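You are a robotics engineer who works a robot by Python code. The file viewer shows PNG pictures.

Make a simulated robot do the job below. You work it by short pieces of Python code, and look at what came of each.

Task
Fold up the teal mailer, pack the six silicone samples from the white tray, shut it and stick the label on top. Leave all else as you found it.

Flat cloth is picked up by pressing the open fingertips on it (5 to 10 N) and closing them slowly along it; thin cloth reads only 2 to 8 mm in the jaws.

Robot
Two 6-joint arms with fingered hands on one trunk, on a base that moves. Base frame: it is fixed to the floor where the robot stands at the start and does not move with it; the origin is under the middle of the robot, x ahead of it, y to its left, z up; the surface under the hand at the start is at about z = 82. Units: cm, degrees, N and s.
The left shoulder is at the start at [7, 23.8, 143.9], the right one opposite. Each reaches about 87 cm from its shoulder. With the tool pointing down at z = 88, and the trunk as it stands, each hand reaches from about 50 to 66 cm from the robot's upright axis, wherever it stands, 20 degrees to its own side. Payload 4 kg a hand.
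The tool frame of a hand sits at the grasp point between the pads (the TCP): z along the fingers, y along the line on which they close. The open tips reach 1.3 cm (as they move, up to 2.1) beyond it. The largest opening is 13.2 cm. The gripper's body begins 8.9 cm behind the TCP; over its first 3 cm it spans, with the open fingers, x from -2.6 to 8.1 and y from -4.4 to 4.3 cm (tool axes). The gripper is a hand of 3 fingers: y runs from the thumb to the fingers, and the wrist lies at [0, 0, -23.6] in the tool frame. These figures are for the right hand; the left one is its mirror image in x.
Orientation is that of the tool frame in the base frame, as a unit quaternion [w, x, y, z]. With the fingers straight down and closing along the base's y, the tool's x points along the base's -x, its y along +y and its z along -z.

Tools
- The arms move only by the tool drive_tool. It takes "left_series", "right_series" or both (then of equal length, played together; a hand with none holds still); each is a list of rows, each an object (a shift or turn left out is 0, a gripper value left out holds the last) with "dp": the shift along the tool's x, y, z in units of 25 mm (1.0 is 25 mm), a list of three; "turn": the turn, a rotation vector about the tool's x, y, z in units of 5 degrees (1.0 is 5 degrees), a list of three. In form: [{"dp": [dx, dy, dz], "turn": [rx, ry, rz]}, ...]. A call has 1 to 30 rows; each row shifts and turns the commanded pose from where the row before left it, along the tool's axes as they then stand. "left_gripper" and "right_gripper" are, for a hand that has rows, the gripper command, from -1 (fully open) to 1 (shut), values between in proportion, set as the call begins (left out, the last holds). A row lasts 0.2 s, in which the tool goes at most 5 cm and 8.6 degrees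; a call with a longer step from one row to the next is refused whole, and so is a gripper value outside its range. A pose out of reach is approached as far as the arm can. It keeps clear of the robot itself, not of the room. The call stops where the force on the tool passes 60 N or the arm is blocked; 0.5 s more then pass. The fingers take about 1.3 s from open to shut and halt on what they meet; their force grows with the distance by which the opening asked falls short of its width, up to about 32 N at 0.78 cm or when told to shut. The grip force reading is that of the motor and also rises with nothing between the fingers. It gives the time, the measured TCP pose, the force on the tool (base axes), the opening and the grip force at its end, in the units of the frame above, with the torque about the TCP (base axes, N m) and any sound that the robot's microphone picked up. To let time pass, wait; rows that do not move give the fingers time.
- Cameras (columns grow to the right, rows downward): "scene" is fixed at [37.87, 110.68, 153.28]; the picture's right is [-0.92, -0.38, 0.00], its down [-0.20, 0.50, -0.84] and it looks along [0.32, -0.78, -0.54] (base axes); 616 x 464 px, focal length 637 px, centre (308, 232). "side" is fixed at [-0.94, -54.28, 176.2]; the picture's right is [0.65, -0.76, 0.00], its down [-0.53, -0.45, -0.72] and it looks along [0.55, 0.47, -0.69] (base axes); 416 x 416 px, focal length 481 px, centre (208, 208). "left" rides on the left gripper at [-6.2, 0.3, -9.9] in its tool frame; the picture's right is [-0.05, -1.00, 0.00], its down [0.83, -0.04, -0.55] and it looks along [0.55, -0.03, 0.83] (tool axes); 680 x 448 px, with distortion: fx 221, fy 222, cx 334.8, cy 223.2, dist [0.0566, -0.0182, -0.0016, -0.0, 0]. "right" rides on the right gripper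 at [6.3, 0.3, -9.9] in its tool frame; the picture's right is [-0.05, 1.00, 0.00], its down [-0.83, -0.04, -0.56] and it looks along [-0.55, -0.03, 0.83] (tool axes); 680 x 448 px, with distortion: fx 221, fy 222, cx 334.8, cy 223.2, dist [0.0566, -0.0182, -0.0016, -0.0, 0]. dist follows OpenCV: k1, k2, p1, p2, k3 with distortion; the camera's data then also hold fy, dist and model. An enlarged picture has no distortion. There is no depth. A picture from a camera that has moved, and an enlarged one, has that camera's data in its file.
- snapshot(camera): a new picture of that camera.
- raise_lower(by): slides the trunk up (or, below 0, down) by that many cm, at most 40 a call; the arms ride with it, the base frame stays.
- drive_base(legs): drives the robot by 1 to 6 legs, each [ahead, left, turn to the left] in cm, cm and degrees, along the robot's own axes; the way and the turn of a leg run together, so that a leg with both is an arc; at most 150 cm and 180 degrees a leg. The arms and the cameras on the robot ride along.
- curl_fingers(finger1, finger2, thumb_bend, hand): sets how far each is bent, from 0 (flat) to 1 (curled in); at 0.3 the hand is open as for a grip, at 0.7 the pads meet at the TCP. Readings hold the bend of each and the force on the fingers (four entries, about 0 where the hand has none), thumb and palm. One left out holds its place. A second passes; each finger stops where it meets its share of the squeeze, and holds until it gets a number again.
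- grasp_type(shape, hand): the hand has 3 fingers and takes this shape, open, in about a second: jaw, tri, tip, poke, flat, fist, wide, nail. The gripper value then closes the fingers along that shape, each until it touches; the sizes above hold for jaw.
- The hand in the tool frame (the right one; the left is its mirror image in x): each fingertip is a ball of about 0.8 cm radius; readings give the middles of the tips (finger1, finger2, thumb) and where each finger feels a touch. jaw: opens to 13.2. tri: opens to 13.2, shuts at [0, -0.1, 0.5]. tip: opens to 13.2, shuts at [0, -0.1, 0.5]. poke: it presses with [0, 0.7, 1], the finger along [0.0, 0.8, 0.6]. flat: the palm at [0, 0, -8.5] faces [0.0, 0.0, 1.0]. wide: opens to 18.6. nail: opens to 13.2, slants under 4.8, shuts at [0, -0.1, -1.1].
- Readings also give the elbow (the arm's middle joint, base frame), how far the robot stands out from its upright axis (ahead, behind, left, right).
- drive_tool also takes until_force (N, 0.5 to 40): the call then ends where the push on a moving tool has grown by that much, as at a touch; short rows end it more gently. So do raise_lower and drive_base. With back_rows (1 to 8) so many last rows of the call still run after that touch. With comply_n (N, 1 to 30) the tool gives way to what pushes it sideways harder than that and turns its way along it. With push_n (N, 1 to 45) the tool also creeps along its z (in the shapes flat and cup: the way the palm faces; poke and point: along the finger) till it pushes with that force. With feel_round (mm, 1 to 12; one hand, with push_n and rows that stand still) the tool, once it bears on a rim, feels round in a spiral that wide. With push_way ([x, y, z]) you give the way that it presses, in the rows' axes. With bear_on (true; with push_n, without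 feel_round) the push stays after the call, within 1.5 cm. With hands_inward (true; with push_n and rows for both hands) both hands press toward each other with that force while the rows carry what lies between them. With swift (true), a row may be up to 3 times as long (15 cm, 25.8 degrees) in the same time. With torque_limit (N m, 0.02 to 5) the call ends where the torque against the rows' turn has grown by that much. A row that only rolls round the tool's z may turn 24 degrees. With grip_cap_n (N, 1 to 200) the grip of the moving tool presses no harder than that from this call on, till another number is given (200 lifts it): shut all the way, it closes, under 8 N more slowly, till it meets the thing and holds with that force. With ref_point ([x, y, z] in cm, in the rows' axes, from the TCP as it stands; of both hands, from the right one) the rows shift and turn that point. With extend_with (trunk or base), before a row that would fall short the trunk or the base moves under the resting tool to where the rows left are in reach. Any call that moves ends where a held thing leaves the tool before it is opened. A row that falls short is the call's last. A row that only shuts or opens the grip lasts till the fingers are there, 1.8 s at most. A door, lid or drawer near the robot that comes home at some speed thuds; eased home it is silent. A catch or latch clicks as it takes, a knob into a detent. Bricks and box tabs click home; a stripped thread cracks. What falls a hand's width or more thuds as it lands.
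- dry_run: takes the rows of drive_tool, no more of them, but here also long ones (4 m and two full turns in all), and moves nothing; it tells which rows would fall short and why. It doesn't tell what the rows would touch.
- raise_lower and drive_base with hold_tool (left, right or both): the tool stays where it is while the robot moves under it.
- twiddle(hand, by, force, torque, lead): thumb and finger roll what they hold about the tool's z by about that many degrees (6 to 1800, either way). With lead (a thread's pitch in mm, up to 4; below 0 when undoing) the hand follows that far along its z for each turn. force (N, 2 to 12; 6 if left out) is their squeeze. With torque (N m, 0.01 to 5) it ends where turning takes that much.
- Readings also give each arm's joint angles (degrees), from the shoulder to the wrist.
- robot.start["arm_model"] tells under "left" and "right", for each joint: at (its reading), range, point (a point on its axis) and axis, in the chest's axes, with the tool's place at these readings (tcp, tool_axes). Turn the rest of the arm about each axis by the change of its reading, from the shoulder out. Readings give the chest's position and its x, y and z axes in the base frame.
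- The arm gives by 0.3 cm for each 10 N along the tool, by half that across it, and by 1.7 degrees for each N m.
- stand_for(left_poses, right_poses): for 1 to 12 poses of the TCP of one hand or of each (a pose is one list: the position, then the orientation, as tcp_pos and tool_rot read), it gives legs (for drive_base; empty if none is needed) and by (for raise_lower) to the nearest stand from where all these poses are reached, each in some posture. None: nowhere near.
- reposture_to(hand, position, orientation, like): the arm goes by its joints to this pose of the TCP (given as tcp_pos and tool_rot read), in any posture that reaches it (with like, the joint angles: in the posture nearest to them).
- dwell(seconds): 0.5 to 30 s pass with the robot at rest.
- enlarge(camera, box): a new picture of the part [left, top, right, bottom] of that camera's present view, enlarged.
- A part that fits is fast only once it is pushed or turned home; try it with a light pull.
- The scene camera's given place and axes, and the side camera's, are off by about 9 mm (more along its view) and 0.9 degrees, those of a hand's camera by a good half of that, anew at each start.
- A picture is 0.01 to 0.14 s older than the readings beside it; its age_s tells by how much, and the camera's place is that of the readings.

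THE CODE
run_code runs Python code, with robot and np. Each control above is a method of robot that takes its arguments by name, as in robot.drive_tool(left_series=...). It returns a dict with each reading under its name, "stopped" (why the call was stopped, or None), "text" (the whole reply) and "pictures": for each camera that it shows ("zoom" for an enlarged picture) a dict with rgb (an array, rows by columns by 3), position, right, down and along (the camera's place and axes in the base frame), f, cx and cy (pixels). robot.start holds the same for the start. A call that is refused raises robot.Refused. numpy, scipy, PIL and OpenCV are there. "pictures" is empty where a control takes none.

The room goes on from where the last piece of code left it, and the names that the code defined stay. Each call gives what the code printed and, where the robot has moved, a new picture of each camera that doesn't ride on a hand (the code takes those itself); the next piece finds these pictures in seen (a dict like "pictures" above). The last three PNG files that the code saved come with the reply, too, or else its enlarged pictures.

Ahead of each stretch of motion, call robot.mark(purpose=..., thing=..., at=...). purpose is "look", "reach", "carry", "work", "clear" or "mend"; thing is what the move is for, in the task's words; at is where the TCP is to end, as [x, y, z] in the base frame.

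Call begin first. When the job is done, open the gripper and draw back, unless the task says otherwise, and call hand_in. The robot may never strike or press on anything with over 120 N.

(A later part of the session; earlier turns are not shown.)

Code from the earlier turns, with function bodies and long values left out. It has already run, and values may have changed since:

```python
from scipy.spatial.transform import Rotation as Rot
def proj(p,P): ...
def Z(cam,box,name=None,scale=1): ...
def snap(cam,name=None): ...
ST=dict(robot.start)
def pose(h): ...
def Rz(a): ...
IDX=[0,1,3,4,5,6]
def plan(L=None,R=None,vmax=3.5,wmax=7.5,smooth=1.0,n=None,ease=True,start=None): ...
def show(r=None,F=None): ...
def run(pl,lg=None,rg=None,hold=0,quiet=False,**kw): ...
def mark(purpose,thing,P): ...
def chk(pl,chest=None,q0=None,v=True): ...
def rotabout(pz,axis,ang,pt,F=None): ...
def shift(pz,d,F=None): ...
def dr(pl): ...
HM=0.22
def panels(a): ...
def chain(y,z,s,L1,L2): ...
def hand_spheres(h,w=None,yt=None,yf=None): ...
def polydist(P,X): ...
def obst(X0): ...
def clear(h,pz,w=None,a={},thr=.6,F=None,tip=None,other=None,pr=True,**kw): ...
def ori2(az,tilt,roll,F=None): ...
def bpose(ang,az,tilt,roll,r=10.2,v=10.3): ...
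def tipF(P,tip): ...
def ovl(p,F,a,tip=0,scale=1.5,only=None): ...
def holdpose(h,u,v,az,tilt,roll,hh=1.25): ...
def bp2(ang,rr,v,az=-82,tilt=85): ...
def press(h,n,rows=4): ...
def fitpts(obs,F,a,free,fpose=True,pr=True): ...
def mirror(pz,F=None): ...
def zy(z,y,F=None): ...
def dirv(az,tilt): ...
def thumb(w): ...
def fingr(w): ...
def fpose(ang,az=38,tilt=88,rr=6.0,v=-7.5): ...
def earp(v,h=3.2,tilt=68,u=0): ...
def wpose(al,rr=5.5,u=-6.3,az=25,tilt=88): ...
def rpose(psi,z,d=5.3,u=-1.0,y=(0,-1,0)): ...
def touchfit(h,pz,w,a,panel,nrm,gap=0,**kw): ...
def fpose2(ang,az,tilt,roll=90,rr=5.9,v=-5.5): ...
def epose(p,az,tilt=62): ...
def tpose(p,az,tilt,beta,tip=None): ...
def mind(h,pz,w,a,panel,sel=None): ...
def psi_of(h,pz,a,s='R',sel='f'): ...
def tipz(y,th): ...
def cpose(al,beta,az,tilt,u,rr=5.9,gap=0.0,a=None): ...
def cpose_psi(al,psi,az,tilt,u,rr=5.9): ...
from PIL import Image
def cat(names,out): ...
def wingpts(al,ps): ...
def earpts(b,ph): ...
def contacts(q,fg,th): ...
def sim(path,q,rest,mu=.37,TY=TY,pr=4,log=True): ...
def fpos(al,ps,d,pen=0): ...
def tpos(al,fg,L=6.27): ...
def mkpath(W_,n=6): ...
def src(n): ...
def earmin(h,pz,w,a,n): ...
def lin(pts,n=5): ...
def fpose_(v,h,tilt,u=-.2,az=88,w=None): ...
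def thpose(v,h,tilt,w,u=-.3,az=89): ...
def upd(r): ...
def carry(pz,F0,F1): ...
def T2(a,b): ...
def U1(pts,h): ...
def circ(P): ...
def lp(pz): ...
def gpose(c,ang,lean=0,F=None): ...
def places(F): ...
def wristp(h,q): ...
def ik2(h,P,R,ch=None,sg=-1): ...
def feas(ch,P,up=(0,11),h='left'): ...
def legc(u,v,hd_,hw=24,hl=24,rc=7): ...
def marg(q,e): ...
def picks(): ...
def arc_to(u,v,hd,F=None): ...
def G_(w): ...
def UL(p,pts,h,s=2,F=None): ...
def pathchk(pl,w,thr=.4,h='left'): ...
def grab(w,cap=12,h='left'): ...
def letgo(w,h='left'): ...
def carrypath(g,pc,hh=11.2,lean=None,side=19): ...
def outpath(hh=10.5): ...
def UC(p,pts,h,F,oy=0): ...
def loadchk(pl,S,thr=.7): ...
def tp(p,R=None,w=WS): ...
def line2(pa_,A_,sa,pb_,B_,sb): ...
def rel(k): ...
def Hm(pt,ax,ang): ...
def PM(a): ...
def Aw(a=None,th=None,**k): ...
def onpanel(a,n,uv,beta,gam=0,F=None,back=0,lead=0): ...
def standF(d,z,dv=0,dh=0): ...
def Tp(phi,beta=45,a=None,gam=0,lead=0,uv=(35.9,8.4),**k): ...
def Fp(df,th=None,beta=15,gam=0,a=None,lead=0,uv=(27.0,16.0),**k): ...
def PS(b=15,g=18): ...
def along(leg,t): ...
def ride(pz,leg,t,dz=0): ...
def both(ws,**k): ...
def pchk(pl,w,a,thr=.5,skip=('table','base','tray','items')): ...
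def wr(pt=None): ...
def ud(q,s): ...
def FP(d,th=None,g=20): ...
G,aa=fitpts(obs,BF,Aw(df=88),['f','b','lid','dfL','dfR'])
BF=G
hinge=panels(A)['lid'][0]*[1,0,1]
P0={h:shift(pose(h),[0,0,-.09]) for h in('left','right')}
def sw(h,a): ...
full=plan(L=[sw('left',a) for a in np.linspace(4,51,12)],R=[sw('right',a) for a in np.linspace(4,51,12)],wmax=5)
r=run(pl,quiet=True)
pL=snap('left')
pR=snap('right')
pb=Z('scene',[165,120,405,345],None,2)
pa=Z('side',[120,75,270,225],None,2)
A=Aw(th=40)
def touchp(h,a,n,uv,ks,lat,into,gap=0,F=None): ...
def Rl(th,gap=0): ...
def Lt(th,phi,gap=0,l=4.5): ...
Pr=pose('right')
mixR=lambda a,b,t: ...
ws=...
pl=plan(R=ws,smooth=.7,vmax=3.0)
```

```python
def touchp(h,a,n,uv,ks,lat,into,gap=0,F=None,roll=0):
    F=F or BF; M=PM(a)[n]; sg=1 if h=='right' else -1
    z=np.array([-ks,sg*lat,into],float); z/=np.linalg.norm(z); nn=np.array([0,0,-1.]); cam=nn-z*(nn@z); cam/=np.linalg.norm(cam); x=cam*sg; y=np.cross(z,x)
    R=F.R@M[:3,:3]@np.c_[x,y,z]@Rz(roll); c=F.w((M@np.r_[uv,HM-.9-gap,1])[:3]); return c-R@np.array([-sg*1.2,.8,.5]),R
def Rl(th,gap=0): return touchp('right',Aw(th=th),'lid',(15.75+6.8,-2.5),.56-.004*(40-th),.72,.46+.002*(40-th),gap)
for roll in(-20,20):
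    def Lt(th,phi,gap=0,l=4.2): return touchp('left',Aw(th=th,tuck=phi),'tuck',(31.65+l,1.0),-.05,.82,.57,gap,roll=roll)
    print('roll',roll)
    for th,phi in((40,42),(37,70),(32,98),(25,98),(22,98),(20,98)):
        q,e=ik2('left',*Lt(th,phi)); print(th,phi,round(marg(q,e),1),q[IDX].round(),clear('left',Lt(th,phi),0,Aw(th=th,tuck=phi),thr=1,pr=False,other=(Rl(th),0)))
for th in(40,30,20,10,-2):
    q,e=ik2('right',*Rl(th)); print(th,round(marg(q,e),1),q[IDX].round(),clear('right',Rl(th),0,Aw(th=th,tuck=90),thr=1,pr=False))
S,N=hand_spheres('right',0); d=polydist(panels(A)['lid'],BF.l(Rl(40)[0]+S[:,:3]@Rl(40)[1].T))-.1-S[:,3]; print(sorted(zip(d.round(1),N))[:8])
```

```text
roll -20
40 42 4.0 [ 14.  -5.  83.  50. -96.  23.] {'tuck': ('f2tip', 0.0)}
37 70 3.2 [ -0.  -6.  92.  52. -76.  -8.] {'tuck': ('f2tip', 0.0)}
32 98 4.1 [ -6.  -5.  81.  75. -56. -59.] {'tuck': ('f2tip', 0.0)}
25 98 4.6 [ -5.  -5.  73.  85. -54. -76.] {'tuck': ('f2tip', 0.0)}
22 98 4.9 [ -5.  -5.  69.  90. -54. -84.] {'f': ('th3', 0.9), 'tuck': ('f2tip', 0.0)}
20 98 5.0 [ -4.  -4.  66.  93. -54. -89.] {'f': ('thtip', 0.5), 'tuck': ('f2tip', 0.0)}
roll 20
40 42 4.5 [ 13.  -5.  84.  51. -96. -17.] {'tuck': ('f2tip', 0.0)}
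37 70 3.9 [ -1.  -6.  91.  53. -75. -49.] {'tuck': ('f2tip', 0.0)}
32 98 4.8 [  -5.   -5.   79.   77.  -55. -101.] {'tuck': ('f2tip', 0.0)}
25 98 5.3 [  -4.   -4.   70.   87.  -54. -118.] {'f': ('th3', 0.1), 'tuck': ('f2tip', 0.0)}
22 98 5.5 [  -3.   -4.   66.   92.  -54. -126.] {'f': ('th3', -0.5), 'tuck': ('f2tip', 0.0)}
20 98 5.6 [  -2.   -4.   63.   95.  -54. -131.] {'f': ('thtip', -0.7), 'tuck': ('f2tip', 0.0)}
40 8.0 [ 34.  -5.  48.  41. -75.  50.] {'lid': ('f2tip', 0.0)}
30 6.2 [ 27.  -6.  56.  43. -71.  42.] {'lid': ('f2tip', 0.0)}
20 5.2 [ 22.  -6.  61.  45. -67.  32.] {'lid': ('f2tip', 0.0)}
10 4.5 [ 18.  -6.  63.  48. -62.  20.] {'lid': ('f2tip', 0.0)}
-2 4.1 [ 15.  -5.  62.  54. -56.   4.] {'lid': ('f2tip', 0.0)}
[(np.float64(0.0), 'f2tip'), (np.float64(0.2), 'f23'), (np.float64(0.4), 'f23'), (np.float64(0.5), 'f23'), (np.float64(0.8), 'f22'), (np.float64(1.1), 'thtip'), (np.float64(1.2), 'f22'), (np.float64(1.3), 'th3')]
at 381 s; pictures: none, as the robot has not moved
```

```python
def Lt(th,phi,gap=0,l=4.2): return touchp('left',Aw(th=th,tuck=phi),'tuck',(31.65+l,1.0),-.05,.82,.57,gap,roll=-20)
mark('reach','lid of the teal mailer',Rl(40)[0])
r=upd(robot.drive_tool(left_series=[{'dp':[0,0,0]}],right_series=[{'dp':[0,0,0]}],left_gripper=1,right_gripper=G_(2.0),grip_cap_n=12)); wr(hinge)
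Pr=pose('right')
ws=[shift(Pr,[-3.3,-.3,.3]),(BF.w([-6.8,-16.5,13]),mixR(Pr[1],Rl(40)[1],.08)),(BF.w([-2,-16.5,17]),mixR(Pr[1],Rl(40)[1],.45)),(BF.w([3.2,-8,17]),mixR(Pr[1],Rl(40)[1],.9)),Rl(40,1.5),Rl(40,.35)]
pl=plan(R=ws,smooth=.7,vmax=3.0); chk(pl); pchk(pl,{'right':2.0,'left':0},A,thr=.6)
pb=Z('scene',[165,120,405,345],None,2); Image.fromarray(np.array(ovl(pb,BF,A,scale=2))).save('b.png')
pa=Z('side',[120,75,270,225],None,2); Image.fromarray(np.array(ovl(pa,BF,A,scale=2))).save('a.png')
```

```text
l F[-2.   1.8  2.2] M[ 0.07 -0.03  0.09] w0.0 ff[ 5.  9. 12.]
r F[0.9 0.5 0.7] M[-0.02  0.04  0.02] w2.03 ff[0. 0. 0.] 
  sum F [-1.1  2.3  2.9] M [0.14 0.31 0.17]
right rows 13 bad [] rollmargin 3.4 maxstep 11 end [ 34.  -5.  48.  42. -75.  50.] min [-17.  -6.  48.  42. -80.  40.] max [ 35.  10. 101.  49. -28.  59.]
    right 0 {'dfR': ('thtip', 0.5)}
    right 6 {'lid': ('thtip', 0.5), 'dfR': ('thtip', 0.5)}
    right 12 {'lid': ('f2tip', 0.4)}
at 384 s; pictures: scene, side, b.png, a.png
```

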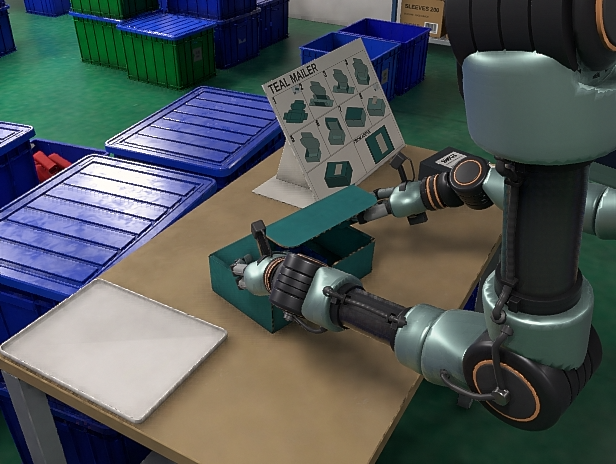

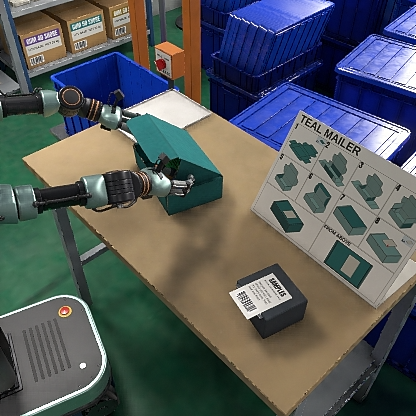

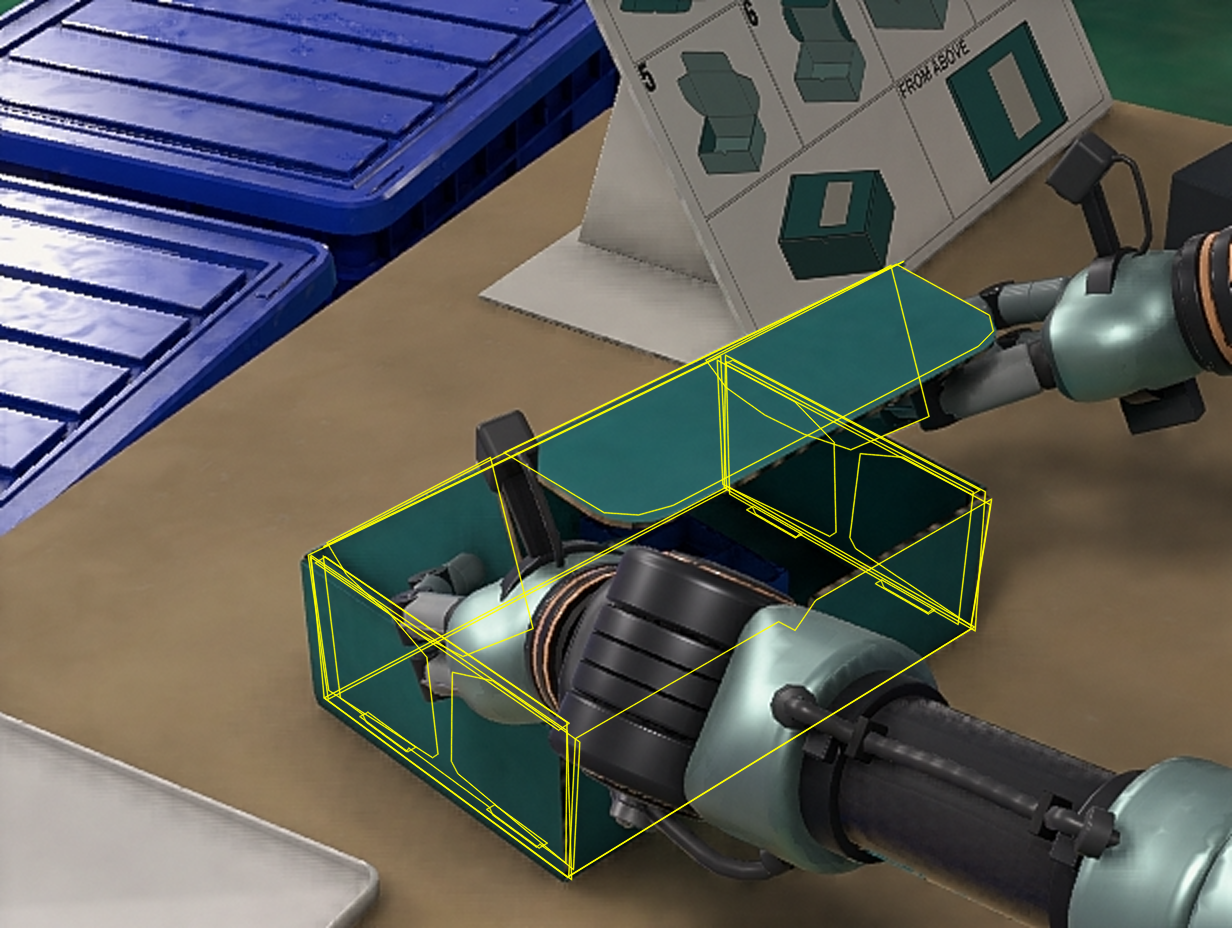

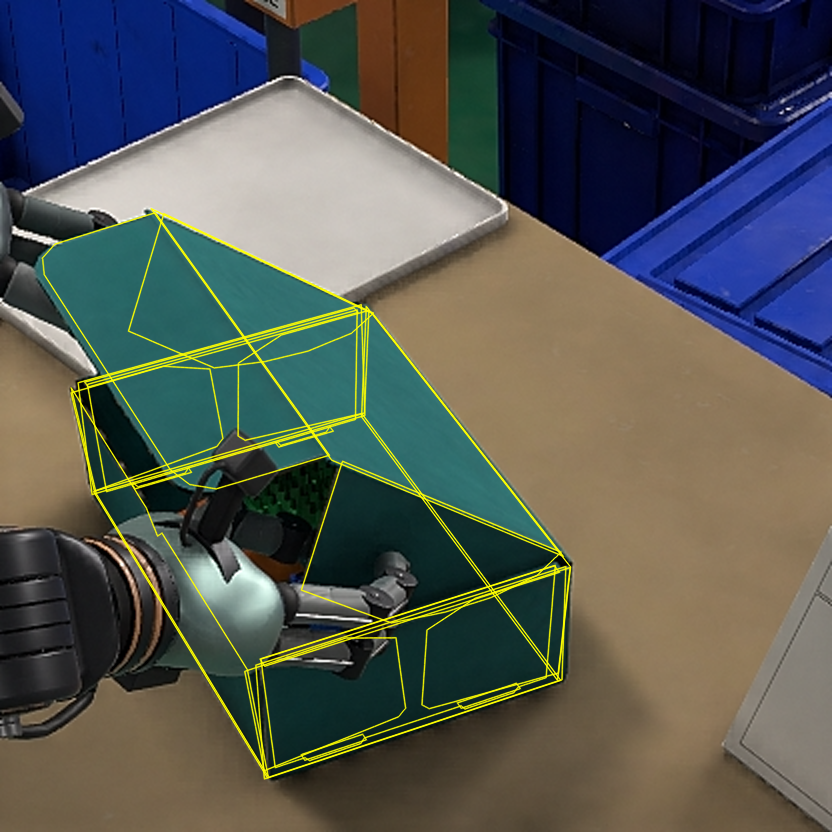

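```python
ws=[shift(Pr,[-3.5,-.3,.3]),(BF.w([-6.9,-16.8,13]),mixR(Pr[1],Rl(40)[1],.08)),(BF.w([-2,-17,18]),mixR(Pr[1],Rl(40)[1],.45)),(BF.w([3.2,-8,17.3]),mixR(Pr[1],Rl(40)[1],.9)),Rl(40,1.5),Rl(40,.3)]
pl=plan(R=ws,smooth=.7,vmax=3.0); pchk(pl,{'right':2.0,'left':0},A,thr=.7)
r=run({'right':pl['right'][:3]},quiet=True); print(r['stopped'])
r=run({'right':pl['right'][3:]},rg=1,quiet=True); print(r['stopped']); wr(hinge); show(r)
print('gap',mind('right',pose('right'),0,A,'lid'))
pR=snap('right','l.png')
pb=Z('scene',[165,120,405,345],None,2); Image.fromarray(np.array(ovl(pb,BF,A,scale=2))).save('b.png')
pa=Z('side',[120,75,270,225],None,2); Image.fromarray(np.array(ovl(pa,BF,A,scale=2))).save('a.png')
```

```text
right 0 {'dfR': ('thtip', 0.5)}
    right 12 {'lid': ('f2tip', 0.3)}
None
None
l F[-0.3  1.5  1.1] M[ 0.1  -0.02  0.03] w0.01 ff[ 4. 10. 13.]
r F[ 0.2 -0.6  0.7] M[ 0.01  0.02 -0.02] w0.0 ff[0. 0. 0.] 
  sum F [-0.1  0.9  1.8] M [ 0.2   0.16 -0.1 ]
stopped: None | ['time: 387.8', "right joints allow a turn about the tool's z of: [120.0, -220.0]"]
left tcp [-3.43 11.74 11.39] z [ 0.83 -0.34 -0.45] y [ 0.31  0.94 -0.13] F [-0.32  1.49  1.1 ] w 0.01 gf 11.9 ff [4.3, 9.8, 0.0, 0.0, 13.2, 0.1]
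    tips [[-2.25, 12.16, 12.17], [-3.47, 12.07, 10.14], [-3.38, 10.63, 11.34]] q [-12.0, -7.0, 92.0, 42.0, -27.0, 42.0]
right tcp [ 4.42 -2.23 14.03] z [ 0.13  0.7  -0.7 ] y [ 0.6  -0.62 -0.51] F [ 0.24 -0.55  0.7 ] w 0.0 gf 12.2 ff [0.0, 0.0, 0.0, 0.0, 0.0, 0.0]
    tips [[5.6, -1.72, 14.24], [3.69, -2.53, 12.96], [4.26, -1.88, 14.03]] q [33.0, -5.0, 51.0, 41.0, -76.0, 51.0]
gap 0.04224442078531265
at 388 s; pictures: scene, side, l.png, b.png, a.png
```

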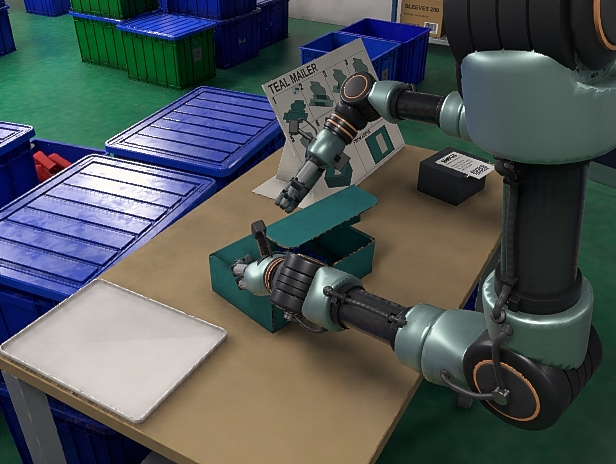

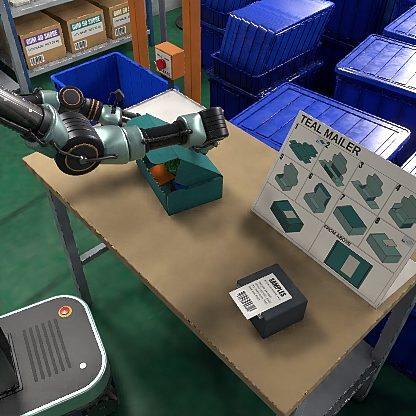

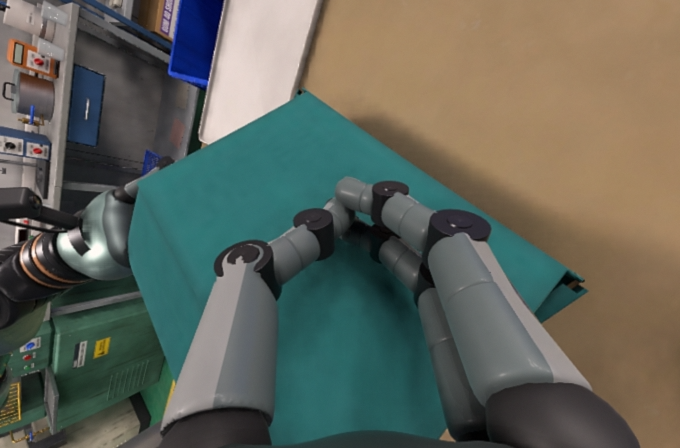

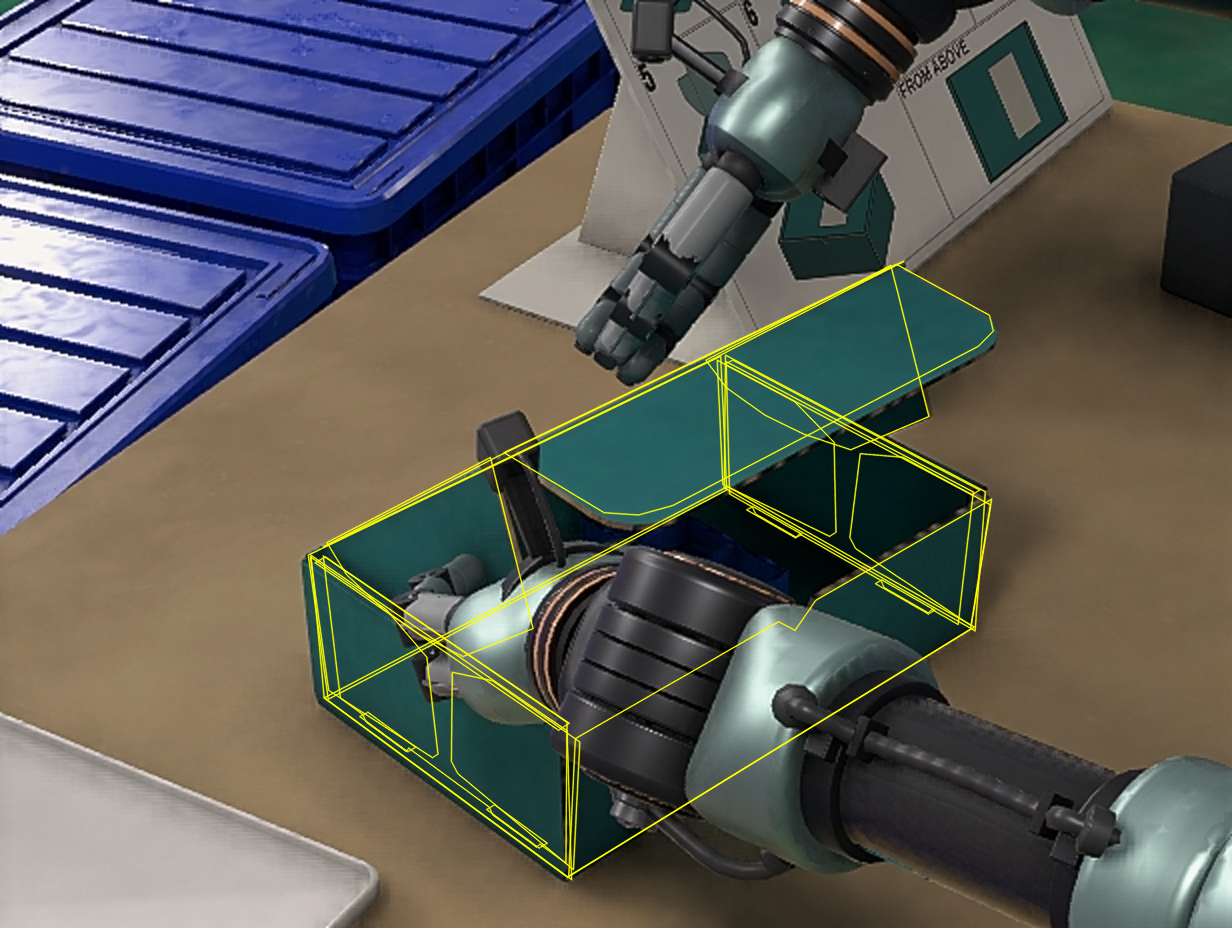

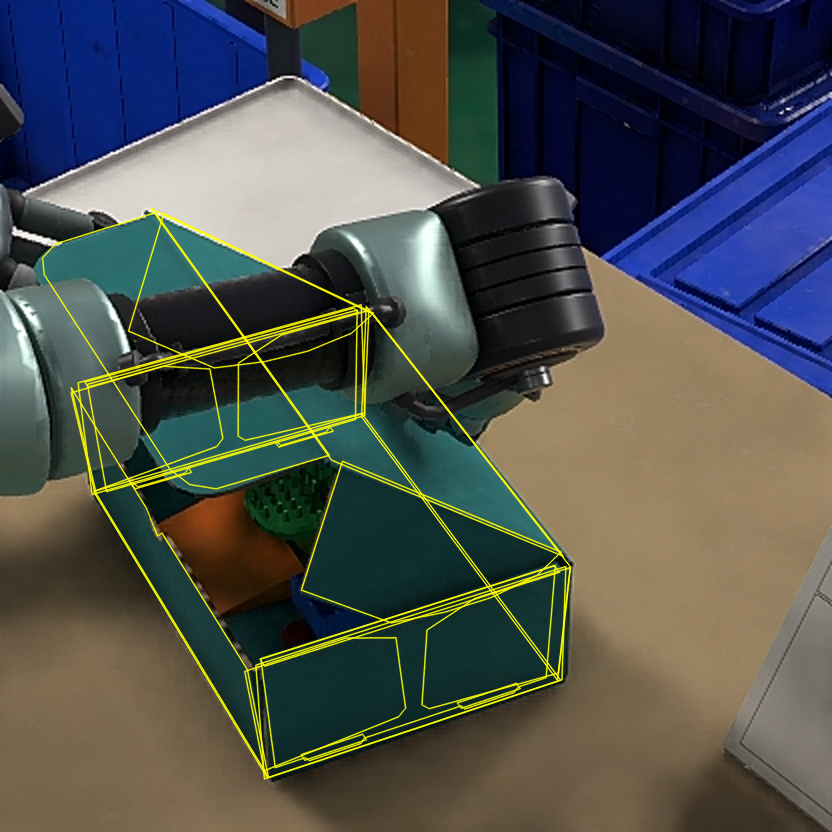

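```python
A['tuck']=43; Pl=pose('left'); Rt=Lt(40,43)[1]
ws=[shift(Pl,[-3.5,.3,.3]),(BF.w([-7.5,16.5,13]),mixR(Pl[1],Rt,.1)),(BF.w([-9,16.5,20]),mixR(Pl[1],Rt,.5)),(BF.w([-9,8,22]),mixR(Pl[1],Rt,.9)),Lt(40,43,1.6)]
pl=plan(L=ws,smooth=.8,vmax=3.0); chk(pl); pchk(pl,{'left':2.0,'right':0},A,thr=.7); dr(pl)
mark('reach','tuck flap of the teal mailer',Lt(40,43)[0])
r=upd(robot.drive_tool(left_series=[{'dp':[0,0,0]}],right_series=[{'dp':[0,0,0]}],left_gripper=G_(2.0),right_gripper=1,grip_cap_n=200)); wr(hinge)
pb=Z('scene',[165,120,405,345],None,2); Image.fromarray(np.array(ovl(pb,BF,A,scale=2))).save('b.png')
pa=Z('side',[120,75,270,225],None,2); Image.fromarray(np.array(ovl(pa,BF,A,scale=2))).save('a.png')
```

```text
left rows 14 bad [] rollmargin 2.9 maxstep 9 end [ 14.  -6.  87.  50. -97.  25.] min [-18.  -7.  87.  43. -97.  25.] max [ 14.  20. 106.  69. -27.  42.]
    left 0 {'dfL': ('thtip', 0.6)}
dry {}
l F[ 0.8  0.8 -0.3] M[ 0.01 -0.02  0.01] w1.98 ff[0. 0. 0.]
r F[ 1.5 -0.2  1. ] M[ 0.02 -0.   -0.01] w0.0 ff[0. 0. 0.] 
  sum F [2.3 0.6 0.7] M [-0.04  0.11 -0.14]
at 390 s; pictures: scene, side, b.png, a.png
```

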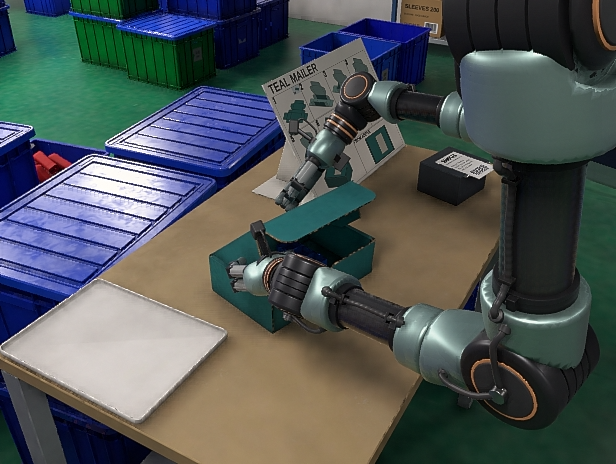

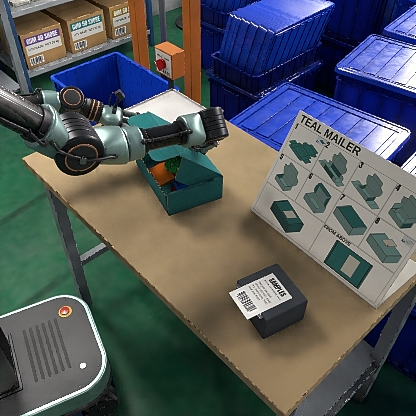

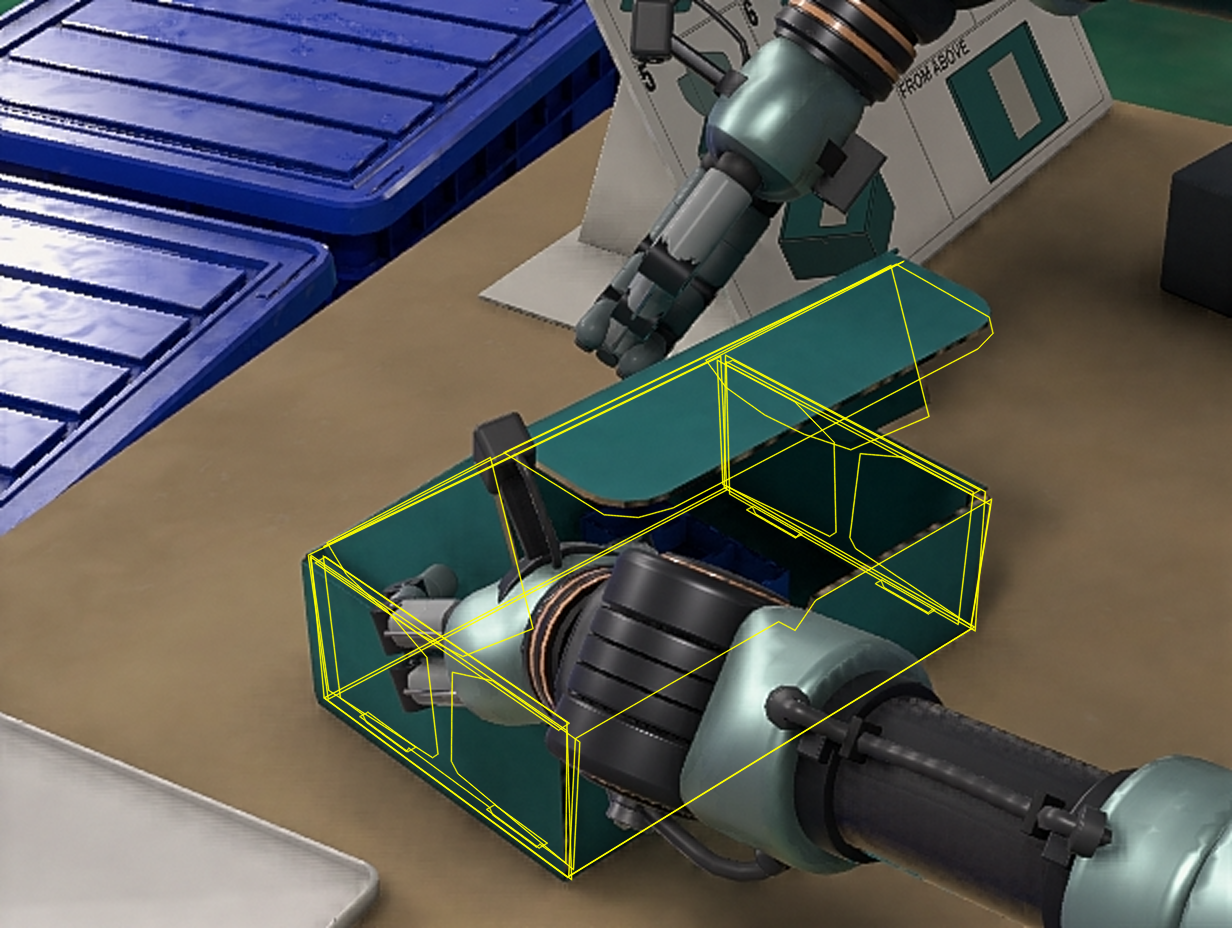

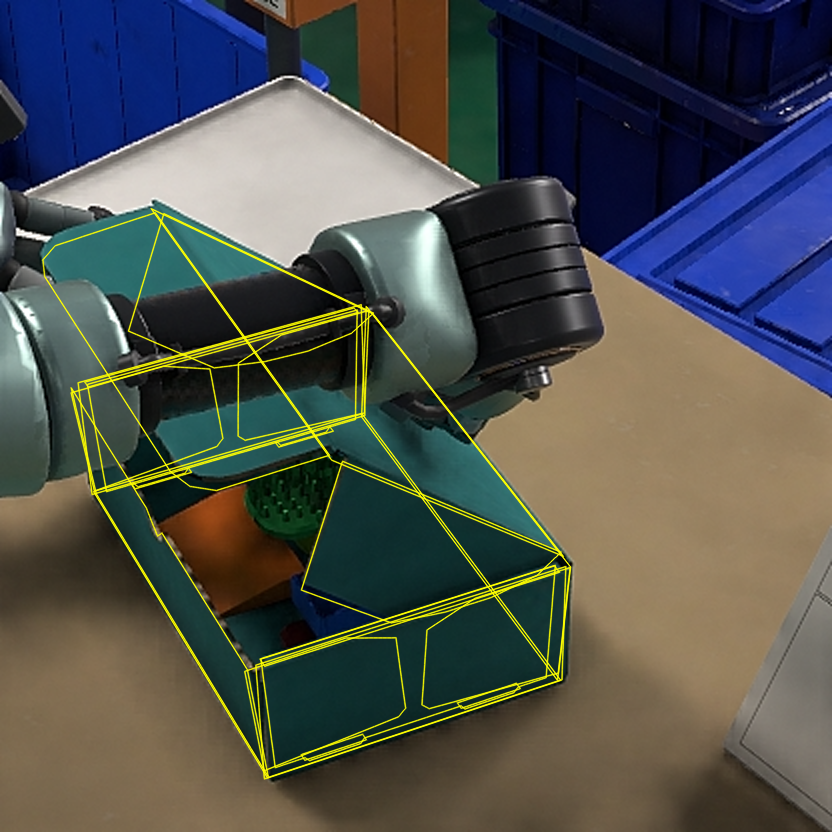

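```python
A=Aw(th=42); A['tuck']=43; Pl=pose('left'); Rt=Lt(42,43)[1]
ws=[shift(Pl,[-3.5,.3,.3]),(BF.w([-7.5,16.5,13]),mixR(Pl[1],Rt,.1)),(BF.w([-9,16.8,20.5]),mixR(Pl[1],Rt,.5)),(BF.w([-8.7,8,22.5]),mixR(Pl[1],Rt,.9)),Lt(42,43,.6)]
pl=plan(L=ws,smooth=.8,vmax=3.0); chk(pl); pchk(pl,{'left':2.0,'right':0},A,thr=.7)
r=run({'left':pl['left'][:3]},quiet=True); print(r['stopped'])
r=run({'left':pl['left'][3:]},lg=1,hold=3,quiet=True); print(r['stopped']); wr(hinge); show(r); print(ST['left_mean force'],BF.R.T@ST['right_mean force'])
pL=snap('left','l.png')
pb=Z('scene',[165,120,405,345],None,2); Image.fromarray(np.array(ovl(pb,BF,A,scale=2))).save('b.png')
pa=Z('side',[120,75,270,225],None,2); Image.fromarray(np.array(ovl(pa,BF,A,scale=2))).save('a.png')
```

```text
left rows 14 bad [] rollmargin 3.0 maxstep 9 end [ 15.  -5.  84.  51. -97.  25.] min [-18.  -7.  84.  44. -97.  25.] max [ 15.  21. 106.  70. -27.  43.]
    left 0 {'dfL': ('thtip', 0.6)}
    left 12 {'tuck': ('f2tip', 0.6)}
    left 13 {'tuck': ('f2tip', 0.3)}
None
None
l F[-0.4 -0.1  0.7] M[ 0.02 -0.    0.02] w0.03 ff[0. 0. 0.]
r F[0.2 0.3 0.1] M[ 0.03  0.01 -0.05] w0.0 ff[0. 0. 0.] 
  sum F [-0.2  0.2  0.8] M [ 0.04  0.09 -0.02]
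stopped: None | ['time: 396.5', "left joints allow a turn about the tool's z of: [190.0, -140.0]"]
left tcp [-7.79  0.78 20.83] z [-0.04 -0.82 -0.57] y [ 0.96  0.14 -0.26] F [-0.41 -0.07  0.7 ] w 0.03 gf 32.3 ff [0.1, 0.0, 0.0, 0.0, 0.1, 0.0]
    tips [[-7.4, -0.1, 21.56], [-8.06, 1.22, 19.67], [-7.72, 0.74, 20.69]] q [15.0, -6.0, 85.0, 50.0, -97.0, 25.0]
right tcp [ 4.44 -2.23 14.  ] z [ 0.13  0.7  -0.7 ] y [ 0.6  -0.62 -0.51] F [0.2 0.3 0.1] w 0.0 gf 32.1 ff [0.0, 0.1, 0.0, 0.0, 0.0, 0.1]
    tips [[5.48, -1.47, 14.38], [3.51, -2.41, 13.23], [4.5, -2.34, 13.83]] q [33.0, -5.0, 52.0, 41.0, -76.0, 51.0]
[-0.44, -0.04, 0.05] [0.72 0.05 1.03]
at 398 s; pictures: scene, side, l.png, b.png, a.png
```

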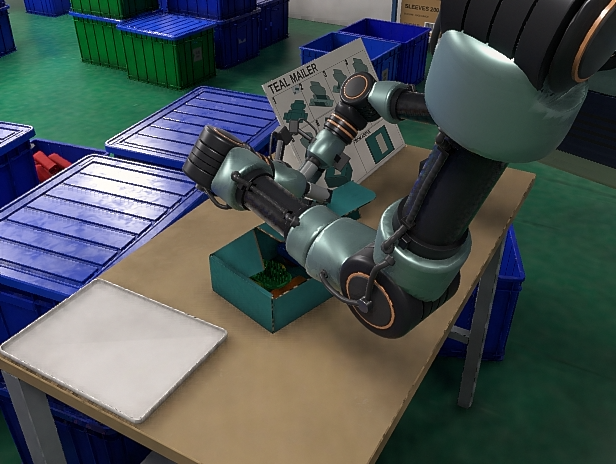

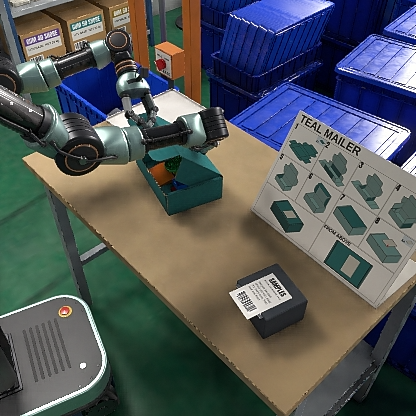

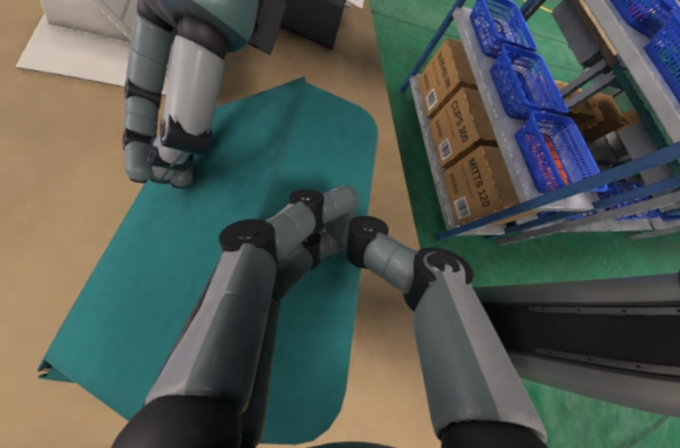

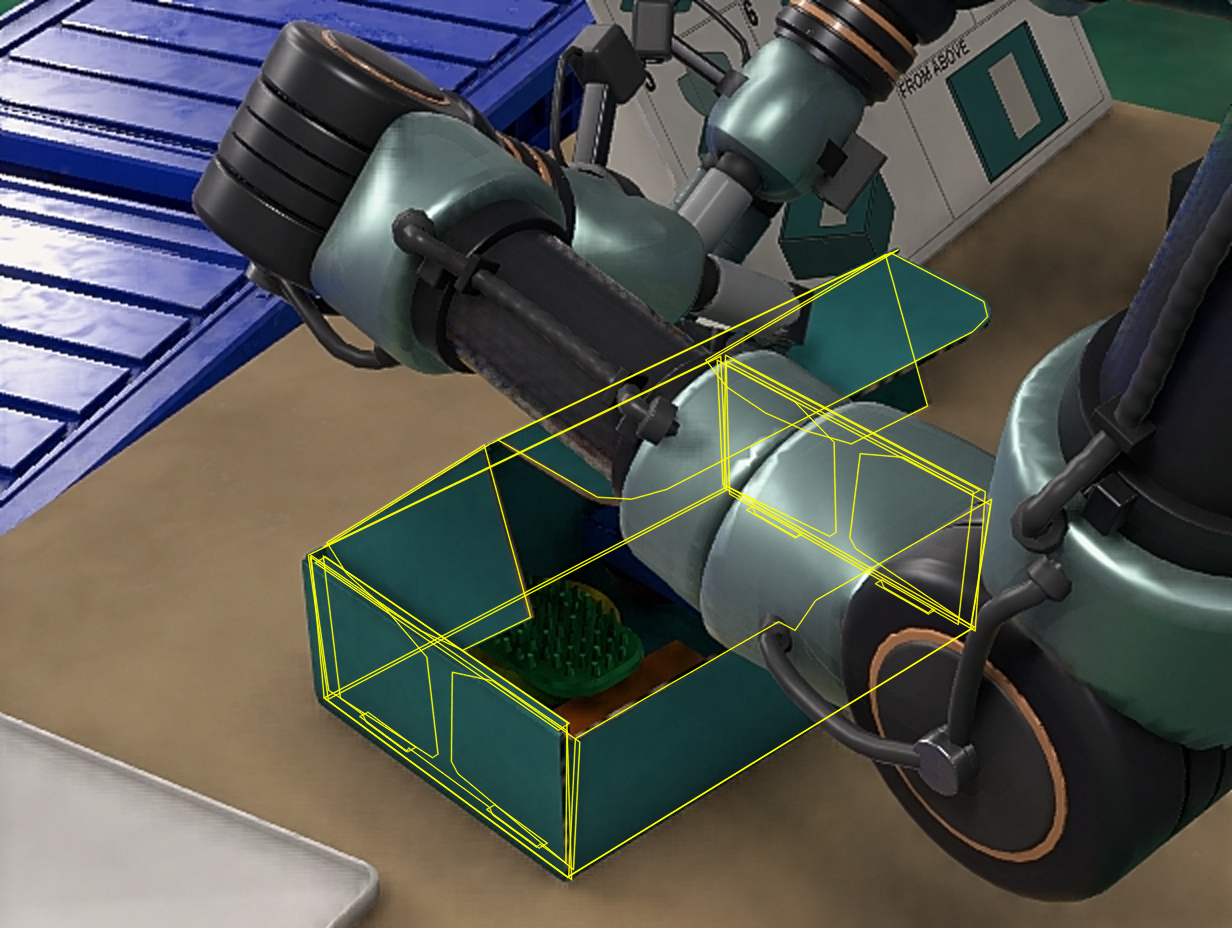

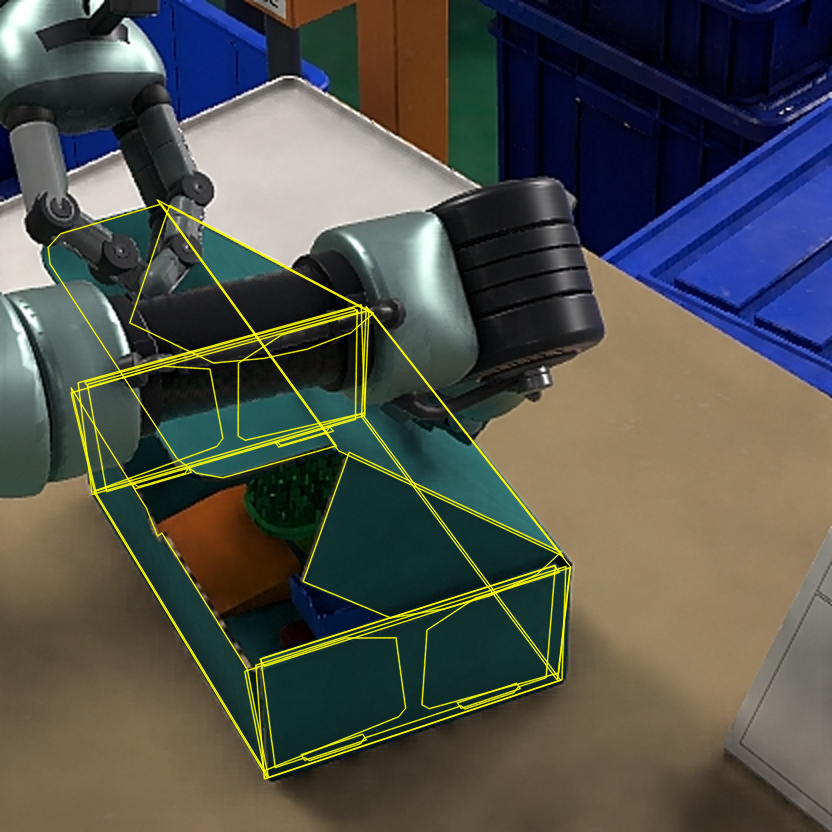

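```python
TP=[(42,46),(41,54),(40,62),(39,70),(37.5,78),(36,86),(34,93),(32,97),(30,99)]
mark('work','tuck flap of the teal mailer',Lt(20,98)[0])
pl=plan(L=[Lt(t,p) for t,p in TP],R=[Rl(t,.03) for t,p in TP],wmax=6.5,vmax=2); chk(pl)
r=run(pl,quiet=True); print(r['stopped']); wr(hinge)
A=Aw(th=30,tuck=99)
pL=snap('left','l.png')
pb=Z('scene',[165,120,405,345],None,2); Image.fromarray(np.array(ovl(pb,BF,A,scale=2))).save('b.png')
pa=Z('side',[120,95,250,225],None,2); Image.fromarray(np.array(ovl(pa,BF,A,scale=2))).save('a.png')
```

```text
left rows 12 bad [] rollmargin 3.0 maxstep 12 end [ -6.  -5.  79.  79. -55. -65.] min [ -7.  -6.  79.  49. -95. -65.] max [ 13.  -5.  93.  79. -55.  22.]
right rows 12 bad [] rollmargin 6.2 maxstep 2 end [ 27.  -6.  57.  43. -72.  42.] min [ 27.  -6.  49.  41. -75.  42.] max [ 34.  -5.  57.  43. -72.  51.]
None
l F[-2.4 -0.2  1.9] M[-0.01  0.01 -0.02] w0.03 ff[0. 0. 0.]
r F[ 1.6 -0.7  2.3] M[-0.01 -0.02 -0.03] w0.0 ff[0. 0. 0.] 
  sum F [-0.8 -0.9  4.2] M [-0.01  0.42  0.07]
at 402 s; pictures: scene, side, l.png, b.png, a.png
```

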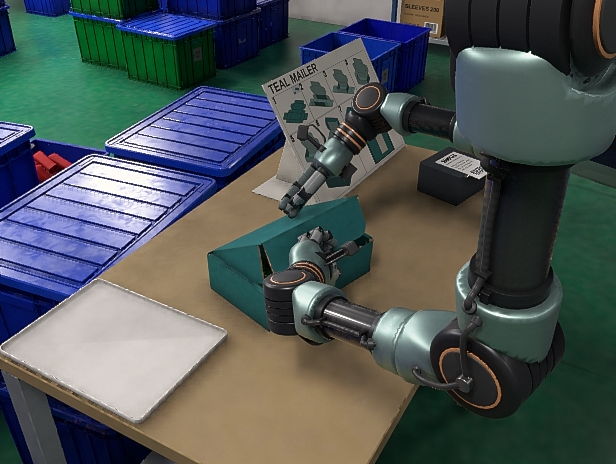

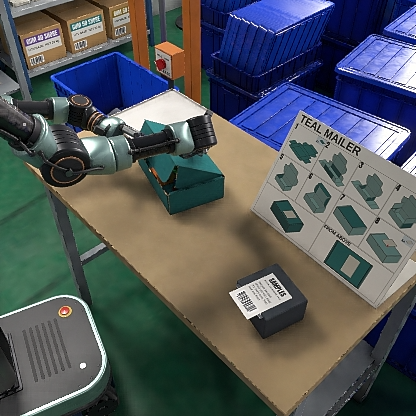

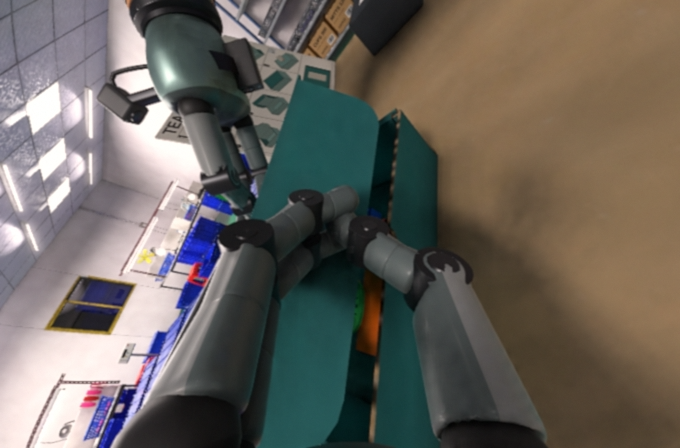

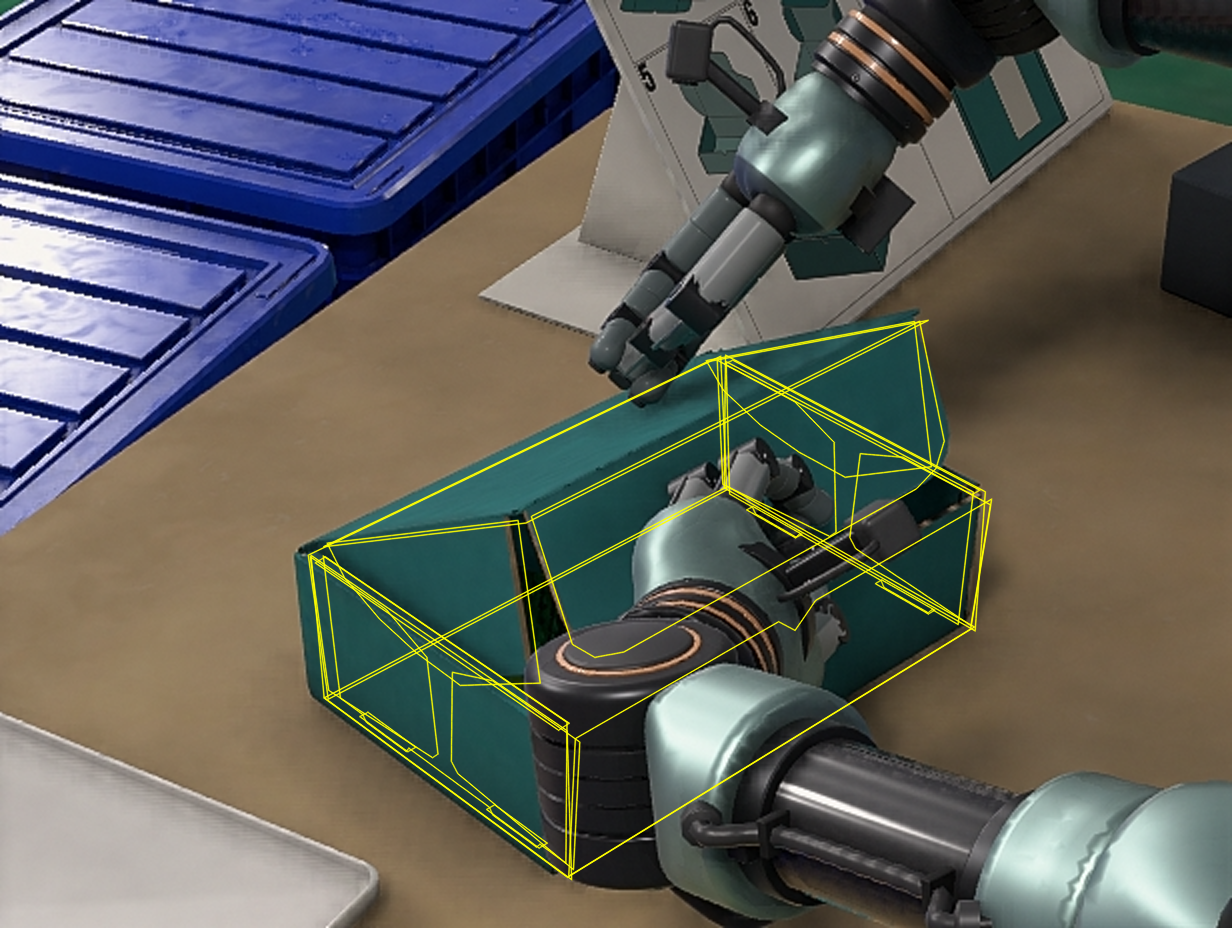

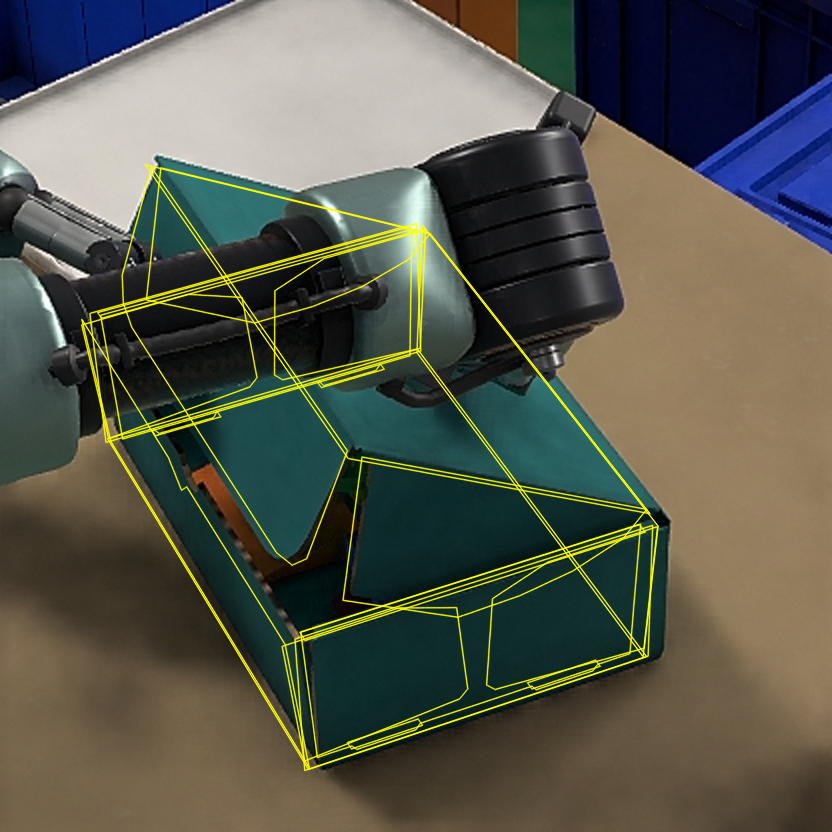

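```python
pb=Z('scene',[195,185,390,335],'b.png',2); pa=Z('side',[140,125,235,220],'a.png',2.2); zl=Z('left',[300,60,460,240],'l.png',1.6)
P=panels(A)
for n,i in[('lid',1),('lid',2),('tuck',1),('tuck',2),('tuck',3),('f',1),('wR',0),('wR',2),('wL',2),('wL',3),('b',1),('b',2)]:
    print(n,i,ud(proj(pb,BF.w(P[n][i])),2).round(),ud(proj(pa,BF.w(P[n][i])),2.2).round(),ud(proj(zl,BF.w(P[n][i])),1.6).round())
```

```text
lid 1 [1037.   77.] [331. 400.] [241.  57.]
lid 2 [434. 381.] [ 25. -42.] [-273. 1638.]
tuck 1 [1061.  258.] [268. 551.] [488. 195.]
tuck 2 [1049.  299.] [246. 561.] [525. 244.]
tuck 3 [1019.  330.] [223. 542.] [536. 304.]
f 1 [1132.  346.] [236. 680.] [647. 186.]
wR 0 [1107.  543.] [265. 870.] [800. 377.]
wR 2 [733. 130.] [789. 501.] [225. 459.]
wL 2 [111. 430.] [434.  47.] [   5. 1280.]
wL 3 [131. 643.] [440. 239.] [ 255. 1276.]
b 1 [726. 131.] [797. 502.] [225. 465.]
b 2 [107. 430.] [442.  49.] [   8. 1274.]
at 405 s; pictures: b.png, a.png, l.png
```

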